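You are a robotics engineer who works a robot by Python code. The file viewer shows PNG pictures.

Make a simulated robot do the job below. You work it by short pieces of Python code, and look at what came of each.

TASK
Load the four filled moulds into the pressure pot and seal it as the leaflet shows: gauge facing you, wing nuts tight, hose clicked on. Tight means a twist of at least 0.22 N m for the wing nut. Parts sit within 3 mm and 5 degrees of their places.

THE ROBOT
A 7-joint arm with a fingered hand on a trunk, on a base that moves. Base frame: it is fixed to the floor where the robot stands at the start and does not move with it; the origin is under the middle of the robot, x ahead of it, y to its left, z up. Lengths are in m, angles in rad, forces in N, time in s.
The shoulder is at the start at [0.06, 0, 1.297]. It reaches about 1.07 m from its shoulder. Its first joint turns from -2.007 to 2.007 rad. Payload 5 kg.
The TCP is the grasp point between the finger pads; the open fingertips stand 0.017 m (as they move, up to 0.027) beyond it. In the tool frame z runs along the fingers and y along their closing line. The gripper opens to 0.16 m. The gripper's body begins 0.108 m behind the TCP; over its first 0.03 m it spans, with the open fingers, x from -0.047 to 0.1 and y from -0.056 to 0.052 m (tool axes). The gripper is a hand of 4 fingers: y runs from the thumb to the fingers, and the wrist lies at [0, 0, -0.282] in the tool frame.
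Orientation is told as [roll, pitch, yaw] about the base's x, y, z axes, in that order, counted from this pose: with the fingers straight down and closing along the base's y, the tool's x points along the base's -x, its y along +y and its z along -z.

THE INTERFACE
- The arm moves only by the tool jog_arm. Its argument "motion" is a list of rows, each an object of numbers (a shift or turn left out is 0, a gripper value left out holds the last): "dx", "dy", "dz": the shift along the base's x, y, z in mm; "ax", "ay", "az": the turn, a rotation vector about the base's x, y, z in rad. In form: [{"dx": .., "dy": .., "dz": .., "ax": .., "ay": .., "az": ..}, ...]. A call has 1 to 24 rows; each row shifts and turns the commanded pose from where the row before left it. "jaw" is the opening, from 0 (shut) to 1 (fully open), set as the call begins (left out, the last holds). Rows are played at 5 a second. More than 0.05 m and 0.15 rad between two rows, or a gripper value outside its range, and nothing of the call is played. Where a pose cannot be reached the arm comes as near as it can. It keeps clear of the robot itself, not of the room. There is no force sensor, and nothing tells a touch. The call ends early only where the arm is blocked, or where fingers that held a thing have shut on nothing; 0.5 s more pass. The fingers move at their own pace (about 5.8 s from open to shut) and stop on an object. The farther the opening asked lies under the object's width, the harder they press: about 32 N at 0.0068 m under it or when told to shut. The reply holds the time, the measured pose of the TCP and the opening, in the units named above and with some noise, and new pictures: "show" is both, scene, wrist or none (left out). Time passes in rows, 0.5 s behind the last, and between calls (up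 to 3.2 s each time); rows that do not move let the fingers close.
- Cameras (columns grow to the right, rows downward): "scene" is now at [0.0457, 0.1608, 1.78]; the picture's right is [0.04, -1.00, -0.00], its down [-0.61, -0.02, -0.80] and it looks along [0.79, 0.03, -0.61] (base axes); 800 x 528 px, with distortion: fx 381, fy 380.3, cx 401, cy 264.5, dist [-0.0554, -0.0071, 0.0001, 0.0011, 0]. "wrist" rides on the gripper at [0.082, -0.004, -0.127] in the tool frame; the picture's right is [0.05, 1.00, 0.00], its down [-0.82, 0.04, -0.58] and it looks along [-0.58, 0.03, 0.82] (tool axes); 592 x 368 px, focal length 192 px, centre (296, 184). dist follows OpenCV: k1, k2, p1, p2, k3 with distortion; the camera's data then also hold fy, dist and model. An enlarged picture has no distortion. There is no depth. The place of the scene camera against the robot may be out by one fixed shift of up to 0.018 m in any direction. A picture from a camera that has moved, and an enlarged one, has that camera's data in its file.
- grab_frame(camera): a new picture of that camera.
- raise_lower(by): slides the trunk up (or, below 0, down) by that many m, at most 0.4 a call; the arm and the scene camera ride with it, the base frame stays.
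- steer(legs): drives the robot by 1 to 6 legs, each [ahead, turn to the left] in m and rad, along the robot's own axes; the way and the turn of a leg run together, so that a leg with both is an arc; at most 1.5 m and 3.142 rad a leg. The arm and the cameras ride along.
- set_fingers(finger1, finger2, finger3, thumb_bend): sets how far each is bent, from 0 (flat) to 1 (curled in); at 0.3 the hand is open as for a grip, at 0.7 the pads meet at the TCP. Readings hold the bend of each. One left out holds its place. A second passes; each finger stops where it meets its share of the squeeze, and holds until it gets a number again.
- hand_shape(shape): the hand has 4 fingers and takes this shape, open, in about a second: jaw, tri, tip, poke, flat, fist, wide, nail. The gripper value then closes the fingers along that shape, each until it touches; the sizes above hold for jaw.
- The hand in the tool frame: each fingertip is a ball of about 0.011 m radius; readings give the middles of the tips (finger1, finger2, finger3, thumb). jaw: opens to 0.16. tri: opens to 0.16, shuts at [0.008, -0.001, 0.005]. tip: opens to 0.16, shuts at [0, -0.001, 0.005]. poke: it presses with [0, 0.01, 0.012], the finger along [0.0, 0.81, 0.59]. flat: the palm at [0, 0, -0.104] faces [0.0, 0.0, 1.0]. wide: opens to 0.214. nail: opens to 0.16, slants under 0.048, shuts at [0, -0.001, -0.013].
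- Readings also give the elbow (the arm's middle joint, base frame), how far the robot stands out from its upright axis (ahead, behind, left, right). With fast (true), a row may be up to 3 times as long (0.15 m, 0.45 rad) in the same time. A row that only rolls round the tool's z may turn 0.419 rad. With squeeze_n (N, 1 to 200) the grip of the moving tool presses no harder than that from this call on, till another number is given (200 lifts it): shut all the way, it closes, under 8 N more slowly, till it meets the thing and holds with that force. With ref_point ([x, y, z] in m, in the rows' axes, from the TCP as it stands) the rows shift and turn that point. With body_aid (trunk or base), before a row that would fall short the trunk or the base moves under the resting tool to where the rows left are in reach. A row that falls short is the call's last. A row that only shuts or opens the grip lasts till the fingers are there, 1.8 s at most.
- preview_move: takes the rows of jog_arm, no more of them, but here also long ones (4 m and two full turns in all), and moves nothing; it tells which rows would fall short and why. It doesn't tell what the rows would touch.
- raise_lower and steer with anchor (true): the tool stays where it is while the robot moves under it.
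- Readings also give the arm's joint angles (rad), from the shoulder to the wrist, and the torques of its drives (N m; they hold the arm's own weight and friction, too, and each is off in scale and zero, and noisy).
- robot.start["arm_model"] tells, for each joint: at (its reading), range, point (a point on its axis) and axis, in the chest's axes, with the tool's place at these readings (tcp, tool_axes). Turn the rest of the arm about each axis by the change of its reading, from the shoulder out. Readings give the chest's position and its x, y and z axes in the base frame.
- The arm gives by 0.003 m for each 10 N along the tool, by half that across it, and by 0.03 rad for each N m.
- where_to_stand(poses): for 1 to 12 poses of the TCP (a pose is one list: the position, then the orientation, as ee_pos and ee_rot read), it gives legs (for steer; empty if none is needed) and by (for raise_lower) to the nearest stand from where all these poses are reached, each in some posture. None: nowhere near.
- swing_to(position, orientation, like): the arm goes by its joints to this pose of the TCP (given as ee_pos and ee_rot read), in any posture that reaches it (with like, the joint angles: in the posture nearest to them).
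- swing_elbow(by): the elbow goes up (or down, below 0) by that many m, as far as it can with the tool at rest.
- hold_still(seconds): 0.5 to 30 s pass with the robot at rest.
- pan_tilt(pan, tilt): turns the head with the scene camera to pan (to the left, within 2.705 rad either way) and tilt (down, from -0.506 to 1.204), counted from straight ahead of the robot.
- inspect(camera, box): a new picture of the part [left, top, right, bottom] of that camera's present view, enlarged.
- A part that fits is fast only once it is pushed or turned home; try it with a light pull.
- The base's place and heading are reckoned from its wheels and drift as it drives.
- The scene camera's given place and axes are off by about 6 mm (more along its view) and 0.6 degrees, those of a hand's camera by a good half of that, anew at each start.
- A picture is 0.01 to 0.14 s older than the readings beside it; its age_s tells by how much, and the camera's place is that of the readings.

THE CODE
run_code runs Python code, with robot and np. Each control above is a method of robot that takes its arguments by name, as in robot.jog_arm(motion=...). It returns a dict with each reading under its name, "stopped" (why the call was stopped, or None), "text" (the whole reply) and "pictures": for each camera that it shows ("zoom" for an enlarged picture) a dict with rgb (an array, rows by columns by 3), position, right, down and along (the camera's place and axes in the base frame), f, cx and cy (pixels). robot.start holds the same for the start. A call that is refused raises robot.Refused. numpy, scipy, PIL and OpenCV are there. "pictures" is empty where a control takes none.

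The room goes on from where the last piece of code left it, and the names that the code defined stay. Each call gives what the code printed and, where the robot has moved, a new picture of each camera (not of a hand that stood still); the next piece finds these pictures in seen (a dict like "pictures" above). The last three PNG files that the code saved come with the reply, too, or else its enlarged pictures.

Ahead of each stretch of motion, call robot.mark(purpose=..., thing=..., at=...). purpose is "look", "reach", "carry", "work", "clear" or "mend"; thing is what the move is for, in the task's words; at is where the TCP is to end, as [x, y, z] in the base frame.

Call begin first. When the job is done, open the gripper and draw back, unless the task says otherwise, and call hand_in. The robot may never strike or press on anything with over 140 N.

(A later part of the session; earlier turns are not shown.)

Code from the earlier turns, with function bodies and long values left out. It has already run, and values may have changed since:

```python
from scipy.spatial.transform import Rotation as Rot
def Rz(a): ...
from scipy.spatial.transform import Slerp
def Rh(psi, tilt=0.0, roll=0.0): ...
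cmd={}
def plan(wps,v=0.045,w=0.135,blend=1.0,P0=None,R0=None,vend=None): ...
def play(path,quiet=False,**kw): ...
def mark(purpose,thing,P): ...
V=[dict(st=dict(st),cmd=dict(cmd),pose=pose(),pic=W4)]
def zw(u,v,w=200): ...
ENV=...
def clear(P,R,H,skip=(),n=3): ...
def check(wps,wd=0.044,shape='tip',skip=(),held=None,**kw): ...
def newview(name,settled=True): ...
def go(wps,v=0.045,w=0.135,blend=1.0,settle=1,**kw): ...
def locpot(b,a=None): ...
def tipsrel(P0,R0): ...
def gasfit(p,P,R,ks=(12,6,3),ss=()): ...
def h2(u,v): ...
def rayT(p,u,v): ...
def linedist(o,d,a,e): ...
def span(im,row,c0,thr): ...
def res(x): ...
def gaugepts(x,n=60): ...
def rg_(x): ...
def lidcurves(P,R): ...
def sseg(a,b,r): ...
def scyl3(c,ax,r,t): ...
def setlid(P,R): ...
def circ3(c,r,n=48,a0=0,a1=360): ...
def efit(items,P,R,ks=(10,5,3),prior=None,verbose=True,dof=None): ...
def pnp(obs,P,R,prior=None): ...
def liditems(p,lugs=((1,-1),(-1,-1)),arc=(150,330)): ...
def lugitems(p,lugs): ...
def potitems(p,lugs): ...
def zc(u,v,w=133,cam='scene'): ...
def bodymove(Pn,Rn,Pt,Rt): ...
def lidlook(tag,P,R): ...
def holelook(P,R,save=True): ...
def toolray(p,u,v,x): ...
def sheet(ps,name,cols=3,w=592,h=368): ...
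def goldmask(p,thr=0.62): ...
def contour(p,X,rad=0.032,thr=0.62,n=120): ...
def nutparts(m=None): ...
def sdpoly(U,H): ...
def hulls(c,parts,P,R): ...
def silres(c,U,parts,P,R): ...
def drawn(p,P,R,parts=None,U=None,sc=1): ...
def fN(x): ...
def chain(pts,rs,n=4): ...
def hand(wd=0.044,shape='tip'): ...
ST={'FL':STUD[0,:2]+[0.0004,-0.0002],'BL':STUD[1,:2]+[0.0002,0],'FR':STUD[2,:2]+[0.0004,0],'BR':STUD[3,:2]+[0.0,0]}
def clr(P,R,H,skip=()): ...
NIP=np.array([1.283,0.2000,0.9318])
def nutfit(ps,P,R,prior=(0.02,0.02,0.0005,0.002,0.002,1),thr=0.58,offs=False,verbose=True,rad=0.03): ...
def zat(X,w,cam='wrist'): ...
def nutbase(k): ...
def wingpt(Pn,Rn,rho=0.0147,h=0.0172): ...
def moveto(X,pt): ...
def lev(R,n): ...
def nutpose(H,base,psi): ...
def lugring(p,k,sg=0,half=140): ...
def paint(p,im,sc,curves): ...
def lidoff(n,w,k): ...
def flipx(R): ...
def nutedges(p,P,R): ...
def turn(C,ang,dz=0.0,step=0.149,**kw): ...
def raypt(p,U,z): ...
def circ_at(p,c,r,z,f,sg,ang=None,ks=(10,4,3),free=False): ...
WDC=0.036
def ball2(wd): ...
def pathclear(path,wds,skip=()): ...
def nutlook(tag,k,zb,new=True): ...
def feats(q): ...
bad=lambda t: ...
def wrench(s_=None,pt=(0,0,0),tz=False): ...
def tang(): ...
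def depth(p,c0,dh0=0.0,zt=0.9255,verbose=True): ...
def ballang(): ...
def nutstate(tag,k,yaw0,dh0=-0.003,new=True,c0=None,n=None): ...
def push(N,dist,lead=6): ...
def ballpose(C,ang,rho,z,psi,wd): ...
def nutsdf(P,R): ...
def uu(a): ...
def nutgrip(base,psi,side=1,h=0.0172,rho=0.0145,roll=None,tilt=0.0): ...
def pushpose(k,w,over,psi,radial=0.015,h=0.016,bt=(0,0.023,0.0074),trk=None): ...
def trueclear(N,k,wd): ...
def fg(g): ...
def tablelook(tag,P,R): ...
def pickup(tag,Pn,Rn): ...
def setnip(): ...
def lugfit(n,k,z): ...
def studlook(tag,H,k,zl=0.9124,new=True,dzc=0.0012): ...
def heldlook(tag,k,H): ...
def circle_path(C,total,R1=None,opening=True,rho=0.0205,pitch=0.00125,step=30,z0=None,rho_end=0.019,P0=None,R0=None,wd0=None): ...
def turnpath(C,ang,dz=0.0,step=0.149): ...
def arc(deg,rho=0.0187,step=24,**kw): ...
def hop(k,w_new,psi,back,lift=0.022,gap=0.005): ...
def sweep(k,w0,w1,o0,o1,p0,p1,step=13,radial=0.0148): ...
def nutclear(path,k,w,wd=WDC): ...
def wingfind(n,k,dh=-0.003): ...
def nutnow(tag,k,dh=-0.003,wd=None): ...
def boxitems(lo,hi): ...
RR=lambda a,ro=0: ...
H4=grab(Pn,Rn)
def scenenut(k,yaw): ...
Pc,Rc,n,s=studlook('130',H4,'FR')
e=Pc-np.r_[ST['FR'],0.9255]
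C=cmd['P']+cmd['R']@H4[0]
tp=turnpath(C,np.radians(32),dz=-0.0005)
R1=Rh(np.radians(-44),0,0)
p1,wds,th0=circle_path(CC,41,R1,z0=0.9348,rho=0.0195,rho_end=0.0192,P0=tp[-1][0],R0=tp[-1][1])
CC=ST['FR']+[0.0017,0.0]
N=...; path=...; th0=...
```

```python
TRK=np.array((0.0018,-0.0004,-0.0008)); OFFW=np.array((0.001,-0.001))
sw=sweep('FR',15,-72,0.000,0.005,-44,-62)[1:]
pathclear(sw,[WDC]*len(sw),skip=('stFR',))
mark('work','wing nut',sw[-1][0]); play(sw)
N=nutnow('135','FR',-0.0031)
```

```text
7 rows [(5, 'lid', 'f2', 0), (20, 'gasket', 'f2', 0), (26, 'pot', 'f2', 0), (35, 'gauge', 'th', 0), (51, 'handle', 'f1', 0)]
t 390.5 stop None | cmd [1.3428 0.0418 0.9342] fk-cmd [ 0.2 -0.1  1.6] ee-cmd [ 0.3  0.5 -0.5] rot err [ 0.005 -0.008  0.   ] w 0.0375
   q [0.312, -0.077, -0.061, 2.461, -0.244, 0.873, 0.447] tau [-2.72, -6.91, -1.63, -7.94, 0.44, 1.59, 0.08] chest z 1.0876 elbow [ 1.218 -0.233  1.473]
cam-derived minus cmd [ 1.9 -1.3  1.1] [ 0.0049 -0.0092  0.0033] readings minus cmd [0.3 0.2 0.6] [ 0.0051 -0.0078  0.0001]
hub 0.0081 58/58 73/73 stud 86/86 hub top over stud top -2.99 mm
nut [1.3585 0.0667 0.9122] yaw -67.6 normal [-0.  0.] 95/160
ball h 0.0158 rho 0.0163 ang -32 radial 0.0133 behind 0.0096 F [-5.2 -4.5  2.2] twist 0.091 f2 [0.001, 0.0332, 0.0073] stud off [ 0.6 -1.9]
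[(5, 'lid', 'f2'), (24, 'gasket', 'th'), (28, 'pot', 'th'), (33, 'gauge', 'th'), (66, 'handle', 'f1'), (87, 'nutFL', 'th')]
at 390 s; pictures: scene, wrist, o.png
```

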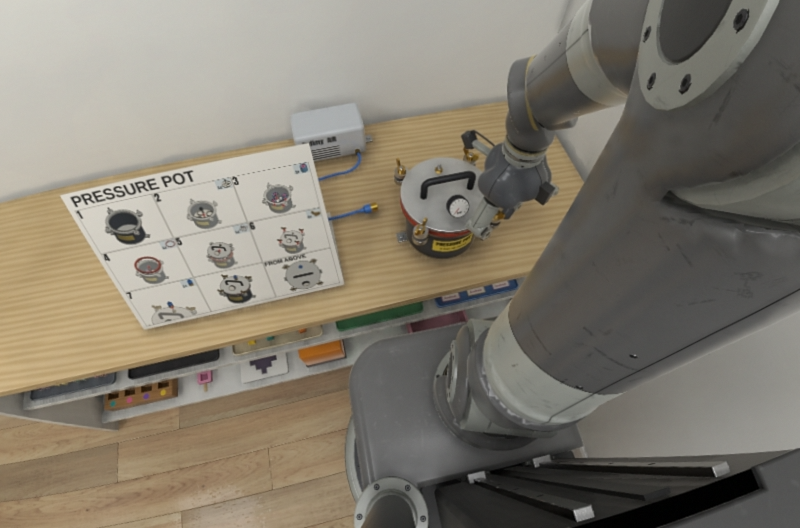

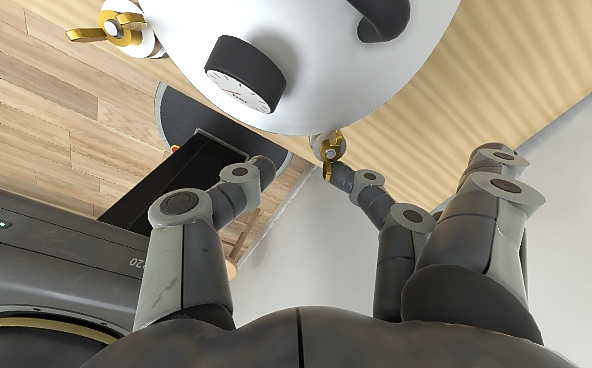

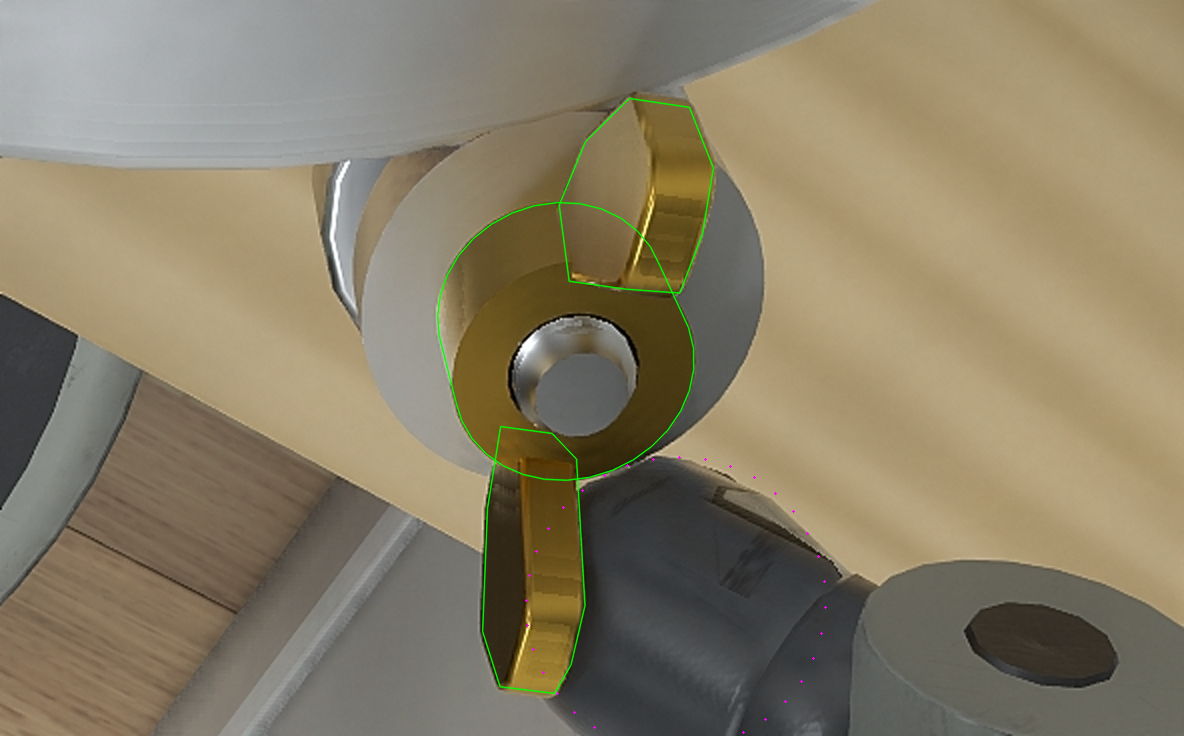

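```python
TRK=np.array((0.0012,-0.001,-0.0005))
sw=sweep('FR',-72,-114,0.005,0.0135,-62,-84,step=8,radial=0.0152)[1:]
pathclear(sw,[WDC]*len(sw),skip=('stFR',))
```

```text
6 rows [(5, 'lid', 'f2', 0), (6, 'gauge', 'th', 5), (13, 'gasket', 'th', 5), (19, 'pot', 'th', 5), (52, 'nutFL', 'th', 5), (68, 'handle', 'f1', 0)]
at 390 s; pictures: none, as the robot has not moved
```

```python
sw=sweep('FR',-72,-114,0.005,0.0135,-62,-79,step=8,radial=0.0152)[1:]
mark('work','wing nut',sw[-1][0]); play(sw+[sw[-1]]*3)
N=nutnow('136','FR',-0.0032)
```

```text
t 392.8 stop None | cmd [1.3207 0.0501 0.9345] fk-cmd [ 5.8 -2.5  1.4] ee-cmd [ 6.6 -3.5  0.6] rot err [ 0.003 -0.014 -0.012] w 0.0391
   q [0.302, -0.079, -0.009, 2.463, -0.25, 0.874, 0.822] tau [-10.19, -5.23, 4.64, -8.79, 4.41, 1.72, -0.25] chest z 1.0869 elbow [ 1.219 -0.232  1.474]
cam-derived minus cmd [ 9.6 -4.1  0.8] [ 0.0012 -0.0121 -0.0105] readings minus cmd [ 6.2 -3.   1. ] [ 0.0029 -0.0138 -0.0124]
hub 0.0081 64/64 68/68 stud 85/85 hub top over stud top -3.43 mm
nut [1.3574 0.0664 0.9121] yaw 73.2 normal [0. 0.] 113/160
ball h 0.0169 rho 0.0149 ang -63 radial 0.0108 behind 0.0103 F [-23.4   6.2  -3.3] twist 0.264 f2 [-0.0003, 0.0365, 0.0069] stud off [-0.6 -2.3]
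[(5, 'lid', 'f2'), (14, 'gasket', 'th'), (14, 'gauge', 'th'), (20, 'pot', 'th'), (62, 'nutFL', 'th'), (68, 'stFL', 'th')]
at 393 s; pictures: scene, wrist, o.png
```

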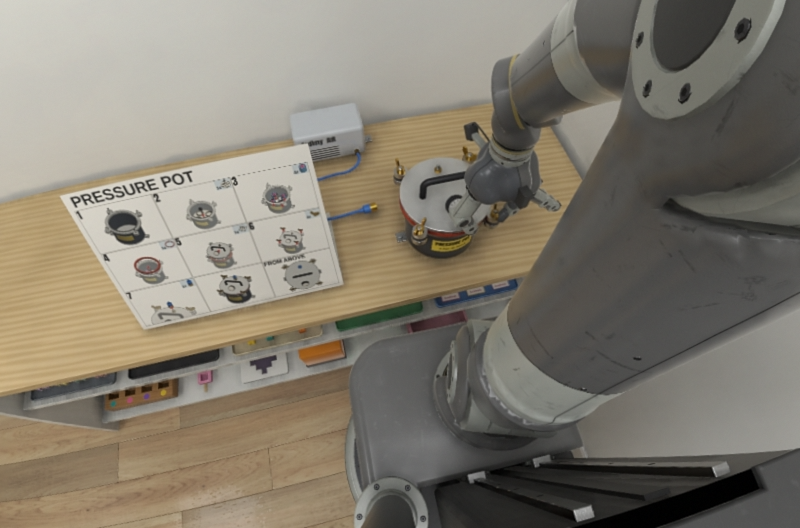

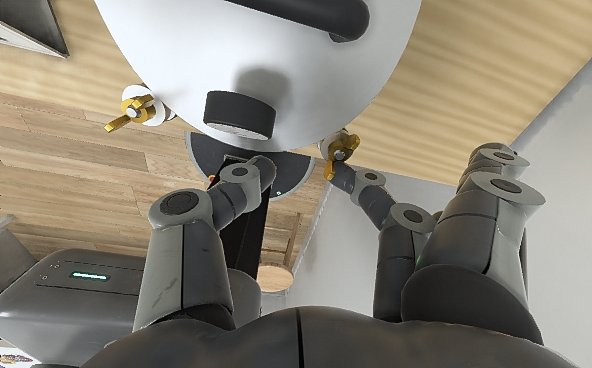

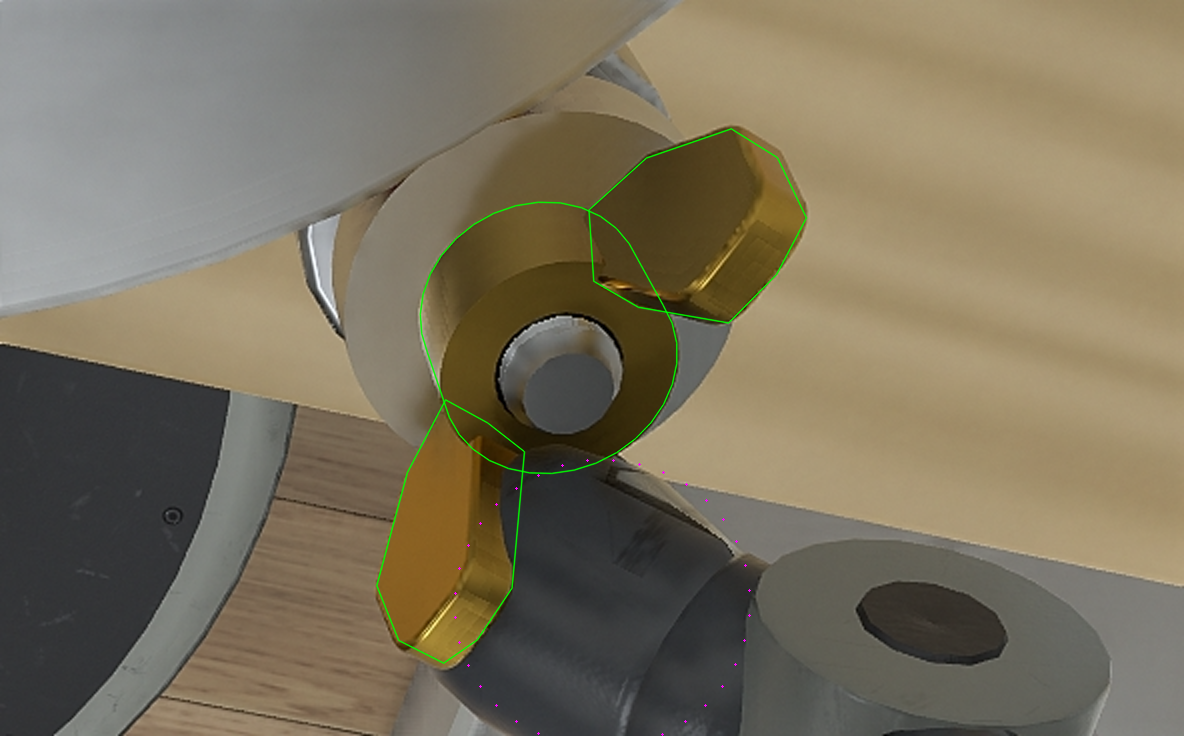

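```python
for i,v in enumerate(V):
    if 70<=i<=108:
        P,R=v['pose']; print(i,v['name'],P.round(4),'psi %.1f'%np.degrees(np.arctan2(-R[1,0],-R[0,0])))
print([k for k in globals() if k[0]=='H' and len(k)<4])
for k in ('H1','H2','H3','H4'):
    if k in globals() and isinstance(globals()[k],tuple): print(k,globals()[k][1].round(3))
```

```text
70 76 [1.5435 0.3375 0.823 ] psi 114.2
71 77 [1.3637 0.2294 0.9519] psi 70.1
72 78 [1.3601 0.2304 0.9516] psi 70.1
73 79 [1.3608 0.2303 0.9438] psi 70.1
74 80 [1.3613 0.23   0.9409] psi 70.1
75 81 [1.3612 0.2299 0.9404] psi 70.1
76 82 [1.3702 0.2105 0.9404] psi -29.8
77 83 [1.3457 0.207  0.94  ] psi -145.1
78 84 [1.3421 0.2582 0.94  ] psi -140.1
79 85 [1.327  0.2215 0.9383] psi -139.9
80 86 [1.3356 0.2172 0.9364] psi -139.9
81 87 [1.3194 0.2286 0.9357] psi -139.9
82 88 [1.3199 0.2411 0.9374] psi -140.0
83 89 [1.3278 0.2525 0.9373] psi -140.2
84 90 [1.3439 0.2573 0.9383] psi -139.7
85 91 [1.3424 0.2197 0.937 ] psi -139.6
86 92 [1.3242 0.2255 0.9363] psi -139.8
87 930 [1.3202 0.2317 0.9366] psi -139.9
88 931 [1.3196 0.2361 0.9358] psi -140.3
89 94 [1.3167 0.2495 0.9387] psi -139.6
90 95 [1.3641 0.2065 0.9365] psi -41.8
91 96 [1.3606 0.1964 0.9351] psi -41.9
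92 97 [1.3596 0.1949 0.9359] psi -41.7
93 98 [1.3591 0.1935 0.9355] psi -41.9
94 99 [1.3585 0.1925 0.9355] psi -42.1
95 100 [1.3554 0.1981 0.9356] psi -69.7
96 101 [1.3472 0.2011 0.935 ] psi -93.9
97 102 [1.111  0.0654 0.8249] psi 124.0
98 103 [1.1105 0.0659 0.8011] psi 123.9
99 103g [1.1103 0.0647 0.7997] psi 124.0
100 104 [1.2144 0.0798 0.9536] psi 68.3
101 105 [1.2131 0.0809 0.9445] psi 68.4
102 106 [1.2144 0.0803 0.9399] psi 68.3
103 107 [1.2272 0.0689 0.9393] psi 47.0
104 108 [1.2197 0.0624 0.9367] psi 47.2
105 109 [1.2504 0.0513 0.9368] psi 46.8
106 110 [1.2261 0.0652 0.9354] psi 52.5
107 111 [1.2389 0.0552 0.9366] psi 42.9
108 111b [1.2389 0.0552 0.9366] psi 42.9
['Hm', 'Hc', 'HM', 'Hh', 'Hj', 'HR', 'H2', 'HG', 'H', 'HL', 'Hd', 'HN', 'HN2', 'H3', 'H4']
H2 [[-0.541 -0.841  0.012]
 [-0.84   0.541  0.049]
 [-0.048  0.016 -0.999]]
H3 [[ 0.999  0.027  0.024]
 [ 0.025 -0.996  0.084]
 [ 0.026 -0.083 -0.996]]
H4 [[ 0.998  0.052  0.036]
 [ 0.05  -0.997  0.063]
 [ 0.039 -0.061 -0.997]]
at 393 s; pictures: none, as the robot has not moved
```

```python
Pq=cmd['P']+0.002*uu(-108-90)+0.003*uu(-108)
mark('work','wing nut',Pq); play([(Pq,cmd['R'])]*3)
N=nutnow('137','FR',-0.0033)
```

```text
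t 394.1 stop None | cmd [1.3179 0.0478 0.9345] fk-cmd [ 7.1 -1.8  0.8] ee-cmd [ 9.3 -1.7  0.4] rot err [ 0.003 -0.012 -0.011] w 0.0372
   q [0.3, -0.082, -0.009, 2.468, -0.248, 0.873, 0.822] tau [-11.81, -5.72, 6.47, -6.82, 5.34, 3.29, -0.26] chest z 1.0866 elbow [ 1.217 -0.235  1.476]
cam-derived minus cmd [10.1 -2.4  0.1] [ 0.0027 -0.0116 -0.0089] readings minus cmd [ 8.2 -1.7  0.6] [ 0.0035 -0.0123 -0.0108]
hub 0.0081 58/58 65/65 stud 86/86 hub top over stud top -3.30 mm
nut [1.3569 0.0663 0.912 ] yaw 68.9 normal [-0.  0.] 111/160
ball h 0.0164 rho 0.0146 ang -76 radial 0.0119 behind 0.0084 F [-30.2   2.9   0.7] twist 0.365 f2 [0.0, 0.0344, 0.007] stud off [-1.  -2.3]
[(5, 'lid', 'f2'), (14, 'gasket', 'th'), (14, 'gauge', 'th'), (20, 'pot', 'th'), (61, 'nutFL', 'th'), (67, 'stFL', 'th')]
at 394 s; pictures: scene, wrist, o.png
```

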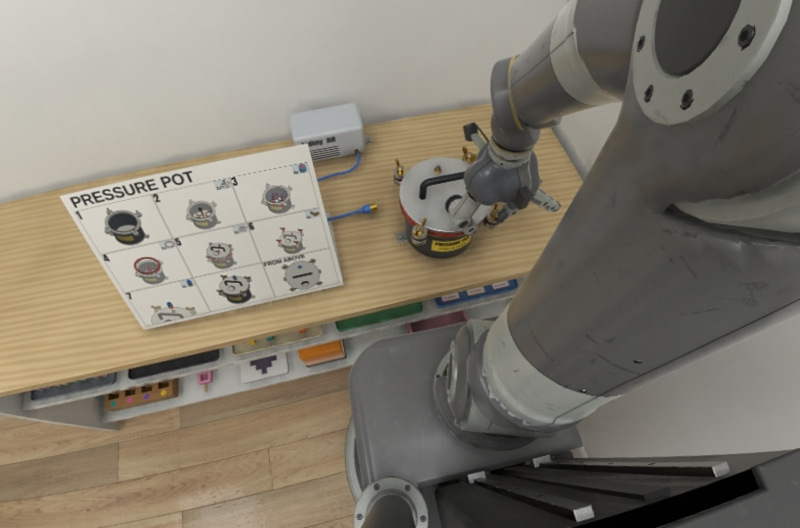

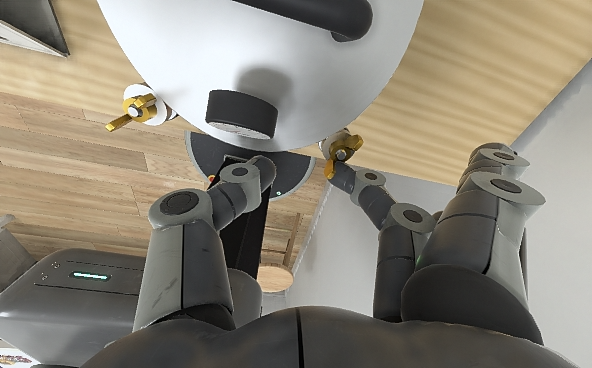

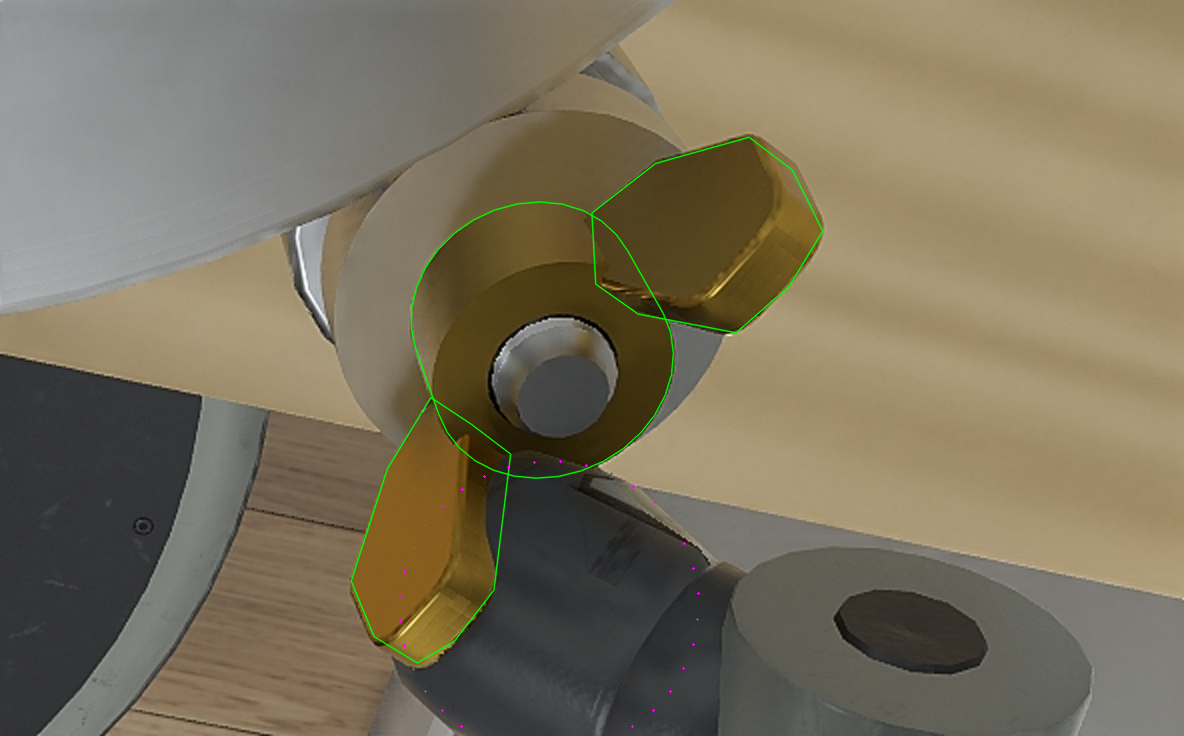

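```python
ENV['nutFR']=nutsdf(np.r_[ST['FR'],0.912],Rz(np.radians(68.9)))
WD2=0.030; BT=(0,0.0108+WD2/2,0.006)
def tonut(k,w,psi,back,mids,gap=0.004):
    Pa,Ra=pushpose(k,w,-gap,psi,radial=0.0155,h=0.0165,bt=BT); P1=cmd['P']+back
    Rm=Slerp([0,1],Rot.from_matrix([cmd['R'],Ra]))
    return [(P1+[0,0,0.001],None,0.009),(P1+[0,0,0.03],None,0.02)]+[(np.array(P),Rm(t).as_matrix(),0.045) for P,t in mids]+[(Pa+[0,0,0.03],Ra,0.035),(Pa,Ra,0.015)]
TRK=np.array((0.0015,-0.0012,0.0012))
for ps in(-62,-70,-78):
    wps=tonut('BR',-60,ps,np.array([0.0165,-0.003,0]),[((1.36,0.09,0.992),0.3),((1.372,0.17,0.992),0.8)])
    check(wps,WD2,'tip',skip=('nutFR','stFR','lid','gasket','pot'))
    print(clear(*pushpose('BR',-75,0.0,ps,bt=BT),hand(WD2,'tip'),('nutBR','stBR','gasket','pot'),4))
```

```text
12 rows; clearance [(1, 'nutBR', 'f2', 10), (8, 'stBR', 'f2', 11), (12, 'handle', 'th', 11), (14, 'gauge', 'th', 0), (31, 'nipple', 'th', 11), (44, 'nutFR', 'f1', 0)]
   q end [ 0.26  0.27 -0.01  2.03 -0.26  0.99  0.51  0.  ] min [ 0.26 -0.11 -0.01  2.01 -0.3   0.88  0.48  0.  ] max [ 0.34  0.27 -0.01  2.46 -0.23  1.11  0.8   0.  ]
12 rows: every row is in reach
[(6, 'lid', 'th'), (7, 'handle', 'th'), (27, 'nipple', 'th'), (50, 'rackin', 'th')]
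12 rows; clearance [(1, 'nutBR', 'f2', 10), (8, 'stBR', 'f2', 11), (14, 'gauge', 'th', 0), (16, 'handle', 'th', 6), (26, 'nipple', 'th', 11), (44, 'nutFR', 'f1', 0)]
   q end [ 0.25  0.27 -0.01  2.02 -0.26  0.99  0.65  0.  ] min [ 0.25 -0.11 -0.01  2.01 -0.3   0.88  0.6   0.  ] max [ 0.34  0.27 -0.01  2.46 -0.23  1.11  0.8   0.  ]
12 rows: every row is in reach
[(6, 'lid', 'th'), (16, 'handle', 'th'), (22, 'nipple', 'th'), (51, 'rackin', 'th')]
12 rows; clearance [(1, 'nutBR', 'f2', 10), (8, 'stBR', 'f2', 11), (14, 'gauge', 'th', 0), (15, 'handle', 'th', 6), (23, 'nipple', 'th', 11), (44, 'nutFR', 'f1', 0)]
   q end [ 0.25  0.28 -0.01  2.01 -0.26  0.99  0.8   0.  ] min [ 0.25 -0.11 -0.01  2.   -0.3   0.88  0.68  0.  ] max [ 0.34  0.28 -0.01  2.46 -0.23  1.11  0.8   0.  ]
12 rows: every row is in reach
[(6, 'lid', 'th'), (18, 'nipple', 'th'), (25, 'handle', 'th'), (54, 'rackin', 'th')]
at 394 s; pictures: scene, wrist
```

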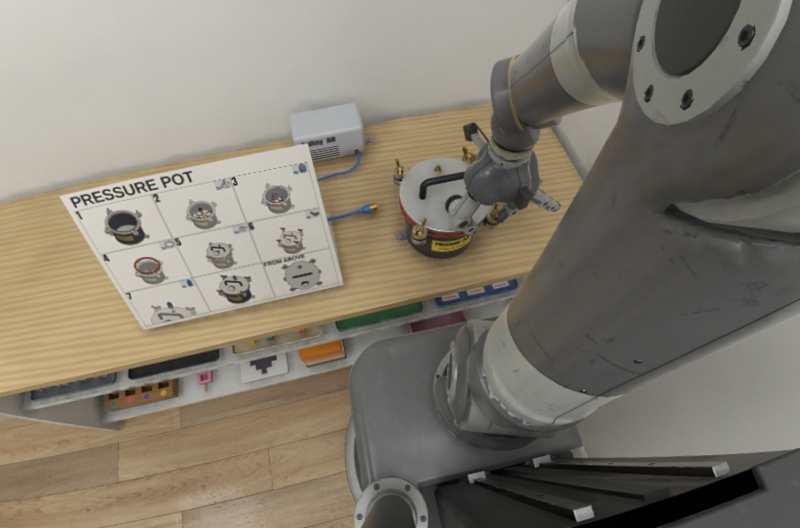

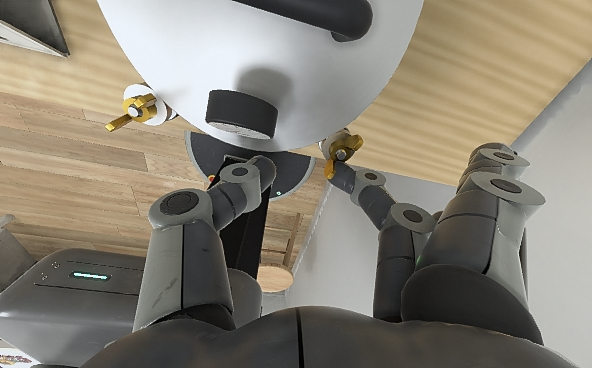

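```python
BT=(0,0.0288,0.006)
wps=tonut('BR',-60,-73,np.array([0.0165,-0.003,0]),[((1.36,0.09,0.995),0.3),((1.372,0.17,0.995),0.8)],gap=0.0065)
check(wps,WDC,'tip',skip=('nutFR','stFR','lid','gasket','pot'))
path=plan(wps)
mark('clear','wing nut',path[3][0]); play(path[:4],quiet=True)
def wristnut(tag,k,yaw):
    newview(tag,False); n=zat(np.r_[ST[k],0.925],100); return nutfit([n],np.r_[ST[k]+OFFW,0.912],Rz(np.radians(yaw)),prior=(0.003,0.003,0.001,0.001,0.001,1),thr=0.5)
wristnut('138','FR',69)
mark('reach','wing nut',path[-1][0]); play(path[4:])
OFFW=np.array((0.0008,-0.0015)); N=nutnow('139','BR',-0.0033)
```

```text
12 rows; clearance [(3, 'nutBR', 'f2', 11), (9, 'stBR', 'f2', 11), (14, 'gauge', 'th', 0), (17, 'handle', 'th', 6), (22, 'nipple', 'th', 11), (45, 'nutFR', 'f1', 0)]
   q end [ 0.25  0.28 -0.01  2.02 -0.26  0.99  0.71  0.  ] min [ 0.25 -0.11 -0.01  2.   -0.3   0.88  0.63  0.  ] max [ 0.34  0.28 -0.01  2.46 -0.23  1.12  0.8   0.  ]
12 rows: every row is in reach
cam-derived minus cmd [ 0.  -0.6 -0.6] [ 0.0012 -0.003   0.0022] readings minus cmd [-1.7  0.3  0.3] [ 0.0012 -0.003  -0.0007]
nut [1.3592 0.0668 0.9117] yaw 67.9 normal [-0.  0.] 127/160
t 397.7 stop None | cmd [1.3528 0.2017 0.9359] fk-cmd [-0.9 -1.3 -1.1] ee-cmd [-1.1 -0.9 -1.5] rot err [-0.002 -0.     0.002] w 0.0349
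   q [0.253, 0.276, -0.003, 2.023, -0.262, 0.986, 0.709] tau [-1.73, -16.74, -2.22, -10.89, -0.23, -0.11, 0.12] chest z 1.0856 elbow [ 1.258 -0.106  1.447]
cam-derived minus cmd [ 0.3 -2.5 -1.2] [-0.0002  0.0002  0.0042] readings minus cmd [-1.  -1.1 -1.3] [-0.0023 -0.0004  0.0024]
hub 0.0081 73/73 82/82 stud 90/90 hub top over stud top -3.13 mm
nut [1.3575 0.2145 0.912 ] yaw -59.6 normal [-0.  0.] 82/160
ball h 0.0163 rho 0.0223 ang -17 radial 0.0164 behind 0.0151 F [ 0.2 -0.   0.7] twist -0.003 f2 [-0.0004, 0.0277, 0.0063] stud off [-0.1 -2.5]
[(4, 'lid', 'th'), (16, 'gasket', 'th'), (18, 'pot', 'th'), (21, 'nipple', 'th'), (25, 'handle', 'th')]
at 398 s; pictures: scene, wrist, o.png
```

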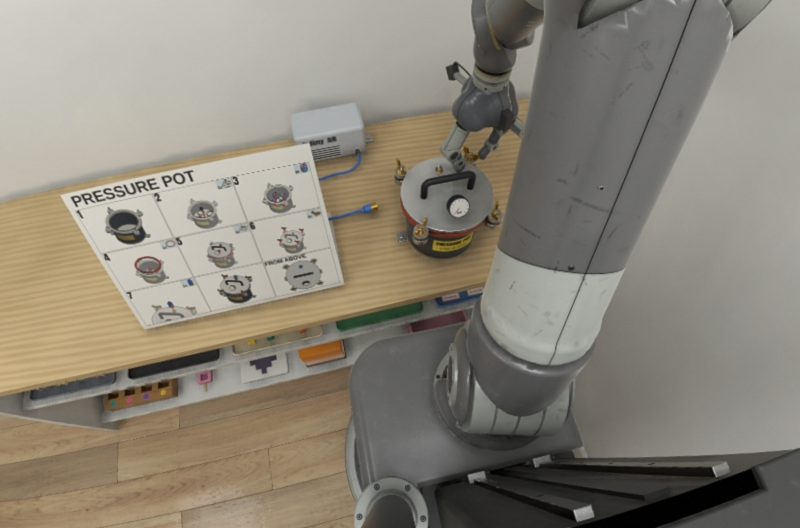

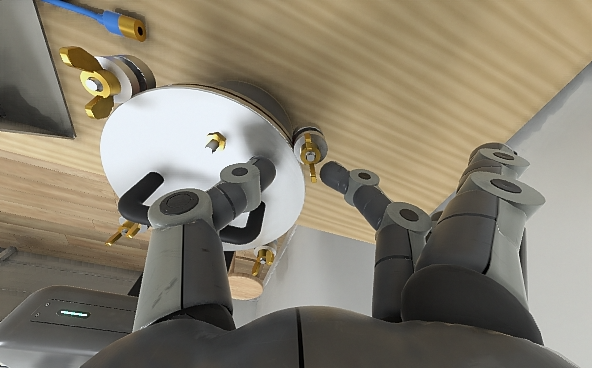

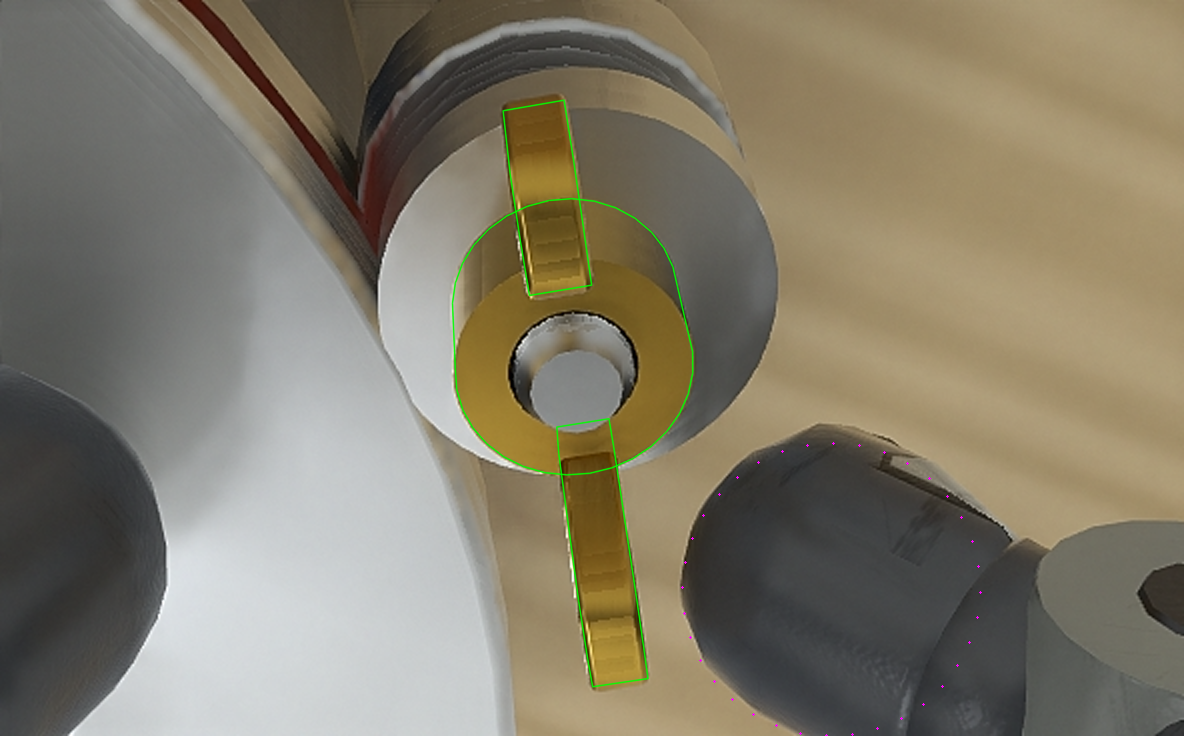

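```python
Znw=zw(215,143,60); Zcw=zw(125,27,70); vi139=len(V)-1; off139=N[1][:2]-ST['BR']
Zblw=zw(96,84,100); nutfit([Zblw],np.r_[ST['BL']+off139,0.912],Rz(np.radians(-79)),prior=(0.003,0.003,0.001,0.001,0.001,1),thr=0.5)
sheet([Znw,Zcw],'a.png',2,800,497)
def pushon(w,dist,dr=0.0,dz=0.0,n=4,hold=3):
    P0_=cmd['P'].copy(); R=cmd['R']; p=[(P0_+dist*t*uu(w-90)+min(1,3*t)*(dr*uu(w)+np.array([0,0,dz])),R) for t in np.arange(1,n+1)/n]
    mark('work','wing nut',p[-1][0]); play(p+[p[-1]]*hold)
pushon(-62,0.0165,dr=-0.001,dz=0.0008)
N=nutnow('140','BR',-0.0033)
```

```text
nut [1.2081 0.2144 0.9121] yaw -78.4 normal [ 0. -0.] 74/160
t 400.0 stop None | cmd [1.3377 0.1948 0.9367] fk-cmd [2.3 0.8 1. ] ee-cmd [ 1.4  1.3 -0.6] rot err [ 0.006 -0.007  0.006] w 0.0385
   q [0.232, 0.248, 0.002, 2.054, -0.267, 0.97, 0.742] tau [-4.62, -13.55, 1.01, -7.63, 1.48, 2.33, 0.18] chest z 1.0856 elbow [ 1.25  -0.113  1.452]
cam-derived minus cmd [ 3.7 -0.7  1. ] [ 0.0058 -0.0081  0.0086] readings minus cmd [1.9 1.1 0.2] [ 0.0064 -0.0075  0.0059]
hub 0.0081 59/59 80/80 stud 90/90 hub top over stud top -3.30 mm
nut [1.3577 0.2145 0.912 ] yaw -59.5 normal [-0.  0.] 67/160
ball h 0.0186 rho 0.0172 ang -30 radial 0.0149 behind 0.0086 F [-9.  -5.4 -0.5] twist 0.156 f2 [0.0005, 0.0341, 0.0069] stud off [ 0.1 -2.5]
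[(6, 'lid', 'th'), (12, 'nipple', 'th'), (19, 'gasket', 'f2'), (20, 'handle', 'th'), (25, 'pot', 'f2')]
at 400 s; pictures: scene, wrist, a.png, o.png
```

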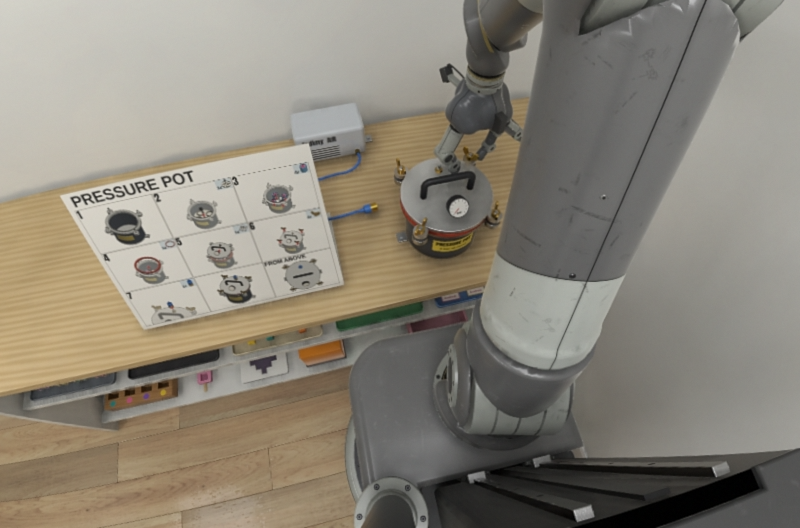

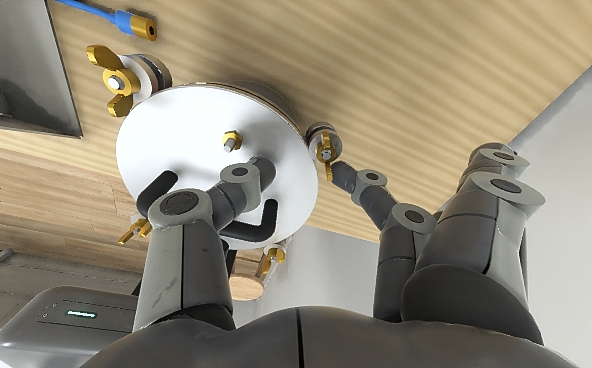

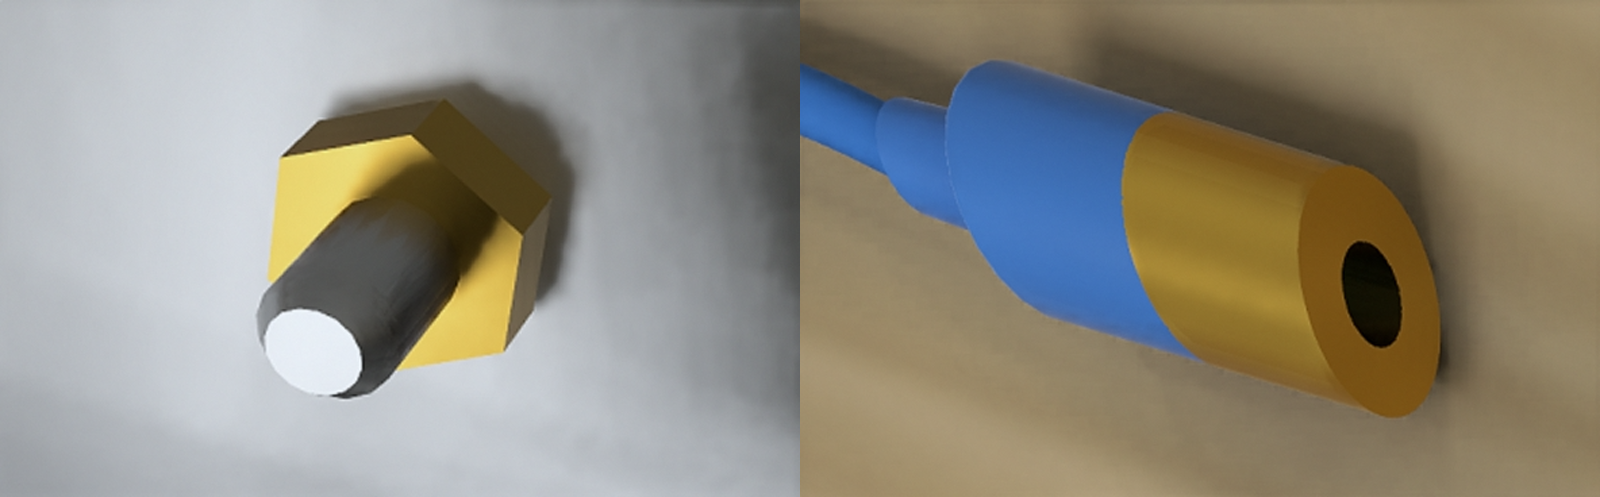

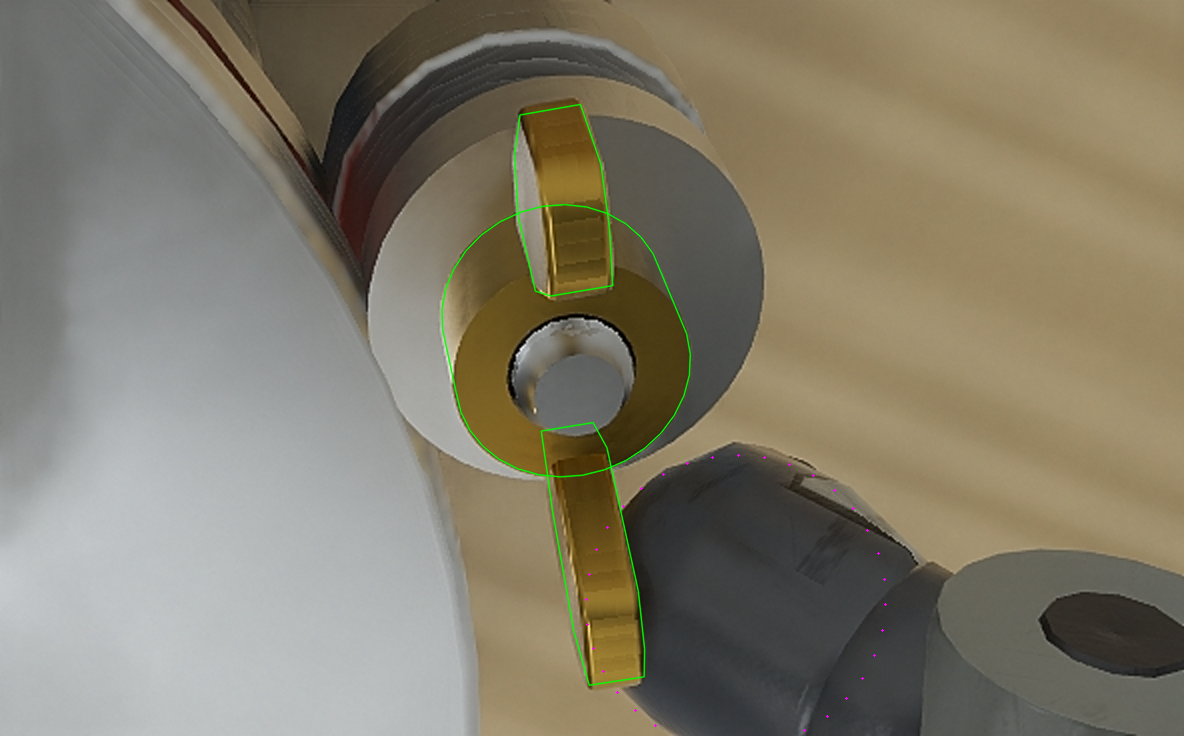

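```python
pushon(-62,0.007,dz=-0.001,n=2,hold=3)
N=nutnow('141','BR',-0.0033)
```

```text
t 401.5 stop None | cmd [1.3316 0.1916 0.9357] fk-cmd [6.3 3.2 2.3] ee-cmd [7.8 2.9 0.7] rot err [ 0.013 -0.014  0.01 ] w 0.039
   q [0.225, 0.239, 0.002, 2.066, -0.269, 0.956, 0.754] tau [-7.75, -11.01, 4.75, -1.98, 3.13, 5.16, 0.32] chest z 1.0866 elbow [ 1.25  -0.118  1.45 ]
cam-derived minus cmd [7.8 2.  0.3] [ 0.0137 -0.0128  0.0103] readings minus cmd [7.  3.  1.5] [ 0.0133 -0.0145  0.0096]
hub 0.0081 65/65 80/80 stud 88/88 hub top over stud top -3.30 mm
nut [1.3576 0.2143 0.912 ] yaw -60.0 normal [-0.  0.] 73/160
ball h 0.0194 rho 0.0189 ang -31 radial 0.0165 behind 0.0092 F [-18.6 -12.5  -2.4] twist 0.372 f2 [-0.0007, 0.0364, 0.0061] stud off [-0.  -2.7]
[(6, 'lid', 'th'), (11, 'nipple', 'th'), (18, 'gasket', 'f2'), (19, 'handle', 'th'), (24, 'pot', 'f2')]
at 401 s; pictures: scene, wrist, o.png
```

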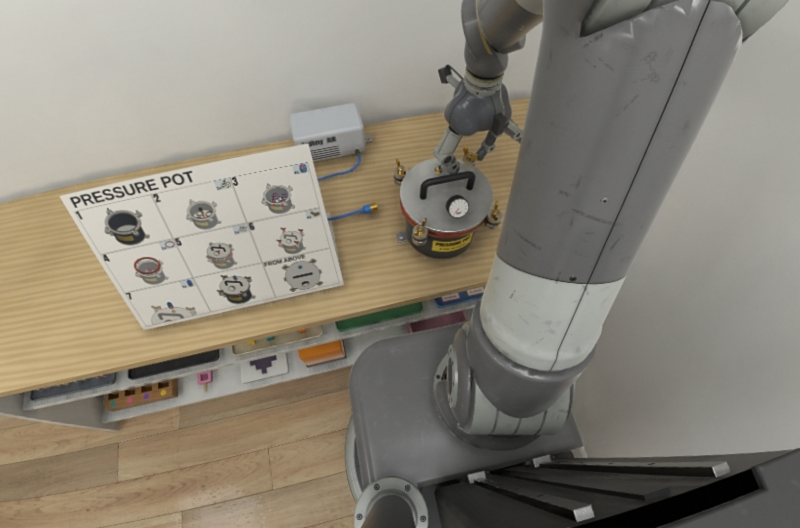

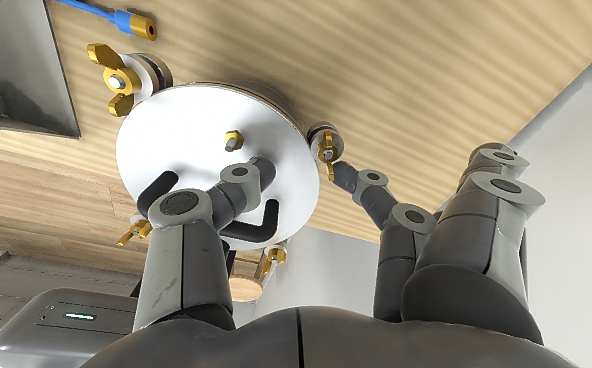

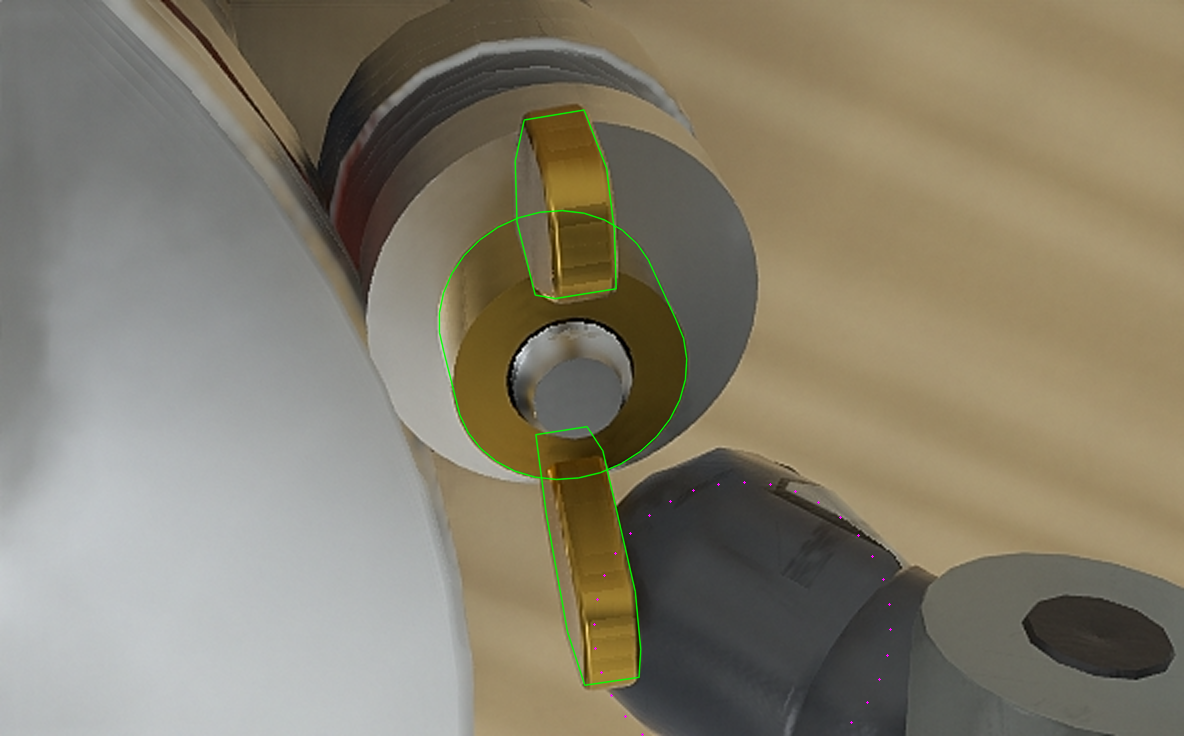

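```python
TRK=np.array((0.0008,-0.0015,0.0003))
for ps in(-115,-125,-135):
    wps=tonut('FL',-136.7,ps,-0.0195*uu(-152),[((1.33,0.185,1.0),0.25),((1.23,0.085,1.0),0.8)],gap=0.0065)
    check(wps,WDC,'tip',skip=('nutBR','stBR','lid','gasket','pot'))
    print(clear(*pushpose('FL',-145,0.006,ps,bt=BT),hand(WDC,'tip'),('nutFL','stFL','gasket','pot'),4))
```

```text
14 rows; clearance [(4, 'nutFL', 'f2', 12), (9, 'nipple', 'th', 0), (9, 'stFL', 'f2', 13), (16, 'handle', 'th', 0), (19, 'gauge', 'f2', 8), (27, 'lid', 'f1', 13)]
   q end [-0.12 -0.1   0.03  2.48 -0.23  0.88  1.88  0.  ] min [-0.12 -0.16 -0.    2.01 -0.31  0.88  0.71  0.  ] max [ 0.25  0.26  0.03  2.48 -0.23  1.14  1.88  0.  ]
14 rows: every row is in reach
[(5, 'lid', 'f2'), (17, 'gauge', 'f1'), (30, 'gasket', 'f1'), (36, 'pot', 'f1')]
15 rows; clearance [(4, 'nutFL', 'f2', 13), (9, 'nipple', 'th', 0), (9, 'stFL', 'f2', 14), (16, 'handle', 'th', 0), (21, 'gauge', 'f2', 9), (38, 'lid', 'f1', 14)]
   q end [-0.11 -0.09  0.03  2.47 -0.23  0.88  2.04  0.  ] min [-0.11 -0.15 -0.    2.01 -0.31  0.88  0.71  0.  ] max [ 0.25  0.26  0.03  2.47 -0.23  1.14  2.04  0.  ]
15 rows: every row is in reach
[(5, 'lid', 'f2'), (30, 'gauge', 'f1'), (35, 'gasket', 'f1'), (41, 'pot', 'f1')]
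16 rows; clearance [(4, 'nutFL', 'f2', 14), (9, 'nipple', 'th', 0), (9, 'stFL', 'f2', 15), (16, 'handle', 'th', 0), (21, 'gauge', 'f2', 9), (44, 'rackin', 'th', 0)]
   q end [-0.1  -0.08  0.03  2.46 -0.23  0.88  2.21  0.  ] min [-0.1  -0.14 -0.    2.   -0.31  0.88  0.71  0.  ] max [ 0.25  0.26  0.03  2.46 -0.23  1.15  2.21  0.  ]
16 rows: every row is in reach
[(5, 'lid', 'f2'), (41, 'gauge', 'f1'), (45, 'gasket', 'f1'), (50, 'pot', 'f1')]
at 401 s; pictures: scene, wrist
```

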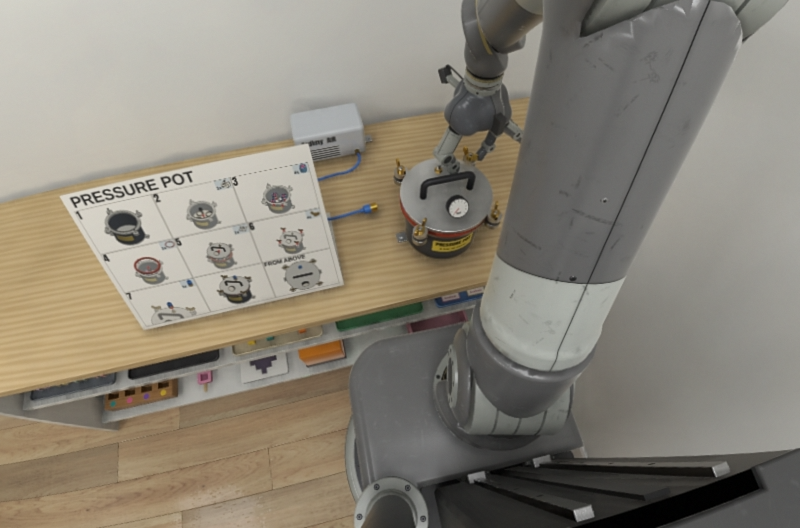

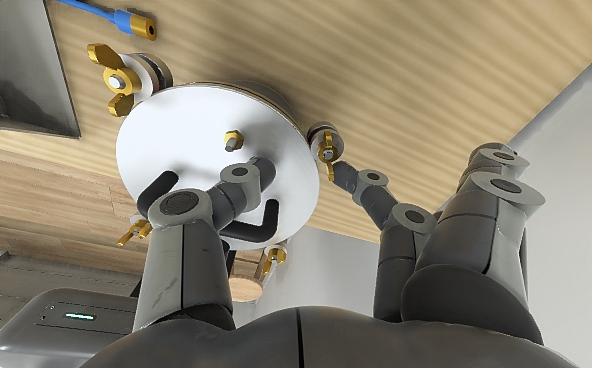

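```python
wps=tonut('FL',-136.7,-125,-0.0195*uu(-152),[((1.335,0.19,1.0),0.25),((1.23,0.085,1.0),0.8)],gap=0.0065)
path=plan(wps)
mark('clear','wing nut',path[3][0]); play(path[:4],quiet=True)
wristnut('142','BR',-60)
mark('reach','wing nut',path[-1][0]); play(path[4:])
OFFW=np.array((-0.0005,-0.0015)); N=nutnow('143','FL',-0.0032)
```

```text
cam-derived minus cmd [-2.4 -4.  -0.5] [ 0.0012 -0.0042  0.0032] readings minus cmd [-2.  -2.2 -0.8] [ 0.0001 -0.0028  0.0096]
nut [1.3575 0.2139 0.9113] yaw -59.9 normal [-0. -0.] 61/160
t 405.8 stop None | cmd [1.1862 0.0615 0.935 ] fk-cmd [-1.7 -2.4 -1.3] ee-cmd [-0.4 -1.6 -1. ] rot err [-0.004 -0.002 -0.   ] w 0.0356
   q [0.038, -0.087, 0.18, 2.477, -0.211, 0.878, 2.033] tau [-1.75, -7.76, -2.23, -10.34, -0.3, 0.22, 0.1] chest z 1.0876 elbow [ 1.21  -0.238  1.476]
cam-derived minus cmd [-1.6 -2.9 -1.6] [-0.0011 -0.0033  0.0015] readings minus cmd [-1.  -2.  -1.2] [-0.0036 -0.0023 -0.0001]
hub 0.0081 83/83 73/73 stud 90/90 hub top over stud top -3.20 mm
nut [1.2085 0.0658 0.9121] yaw 43.7 normal [-0.  0.] 129/160
ball h 0.0152 rho 0.0234 ang -89 radial 0.0160 behind 0.0171 F [ 0.3 -0.7  2.6] twist -0.011 f2 [-0.0001, 0.0292, 0.0065] stud off [-1.  -2.6]
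[(6, 'lid', 'f2'), (27, 'gasket', 'f2'), (31, 'pot', 'f2'), (38, 'gauge', 'f1'), (49, 'nutFR', 'f1')]
at 406 s; pictures: scene, wrist, o.png
```

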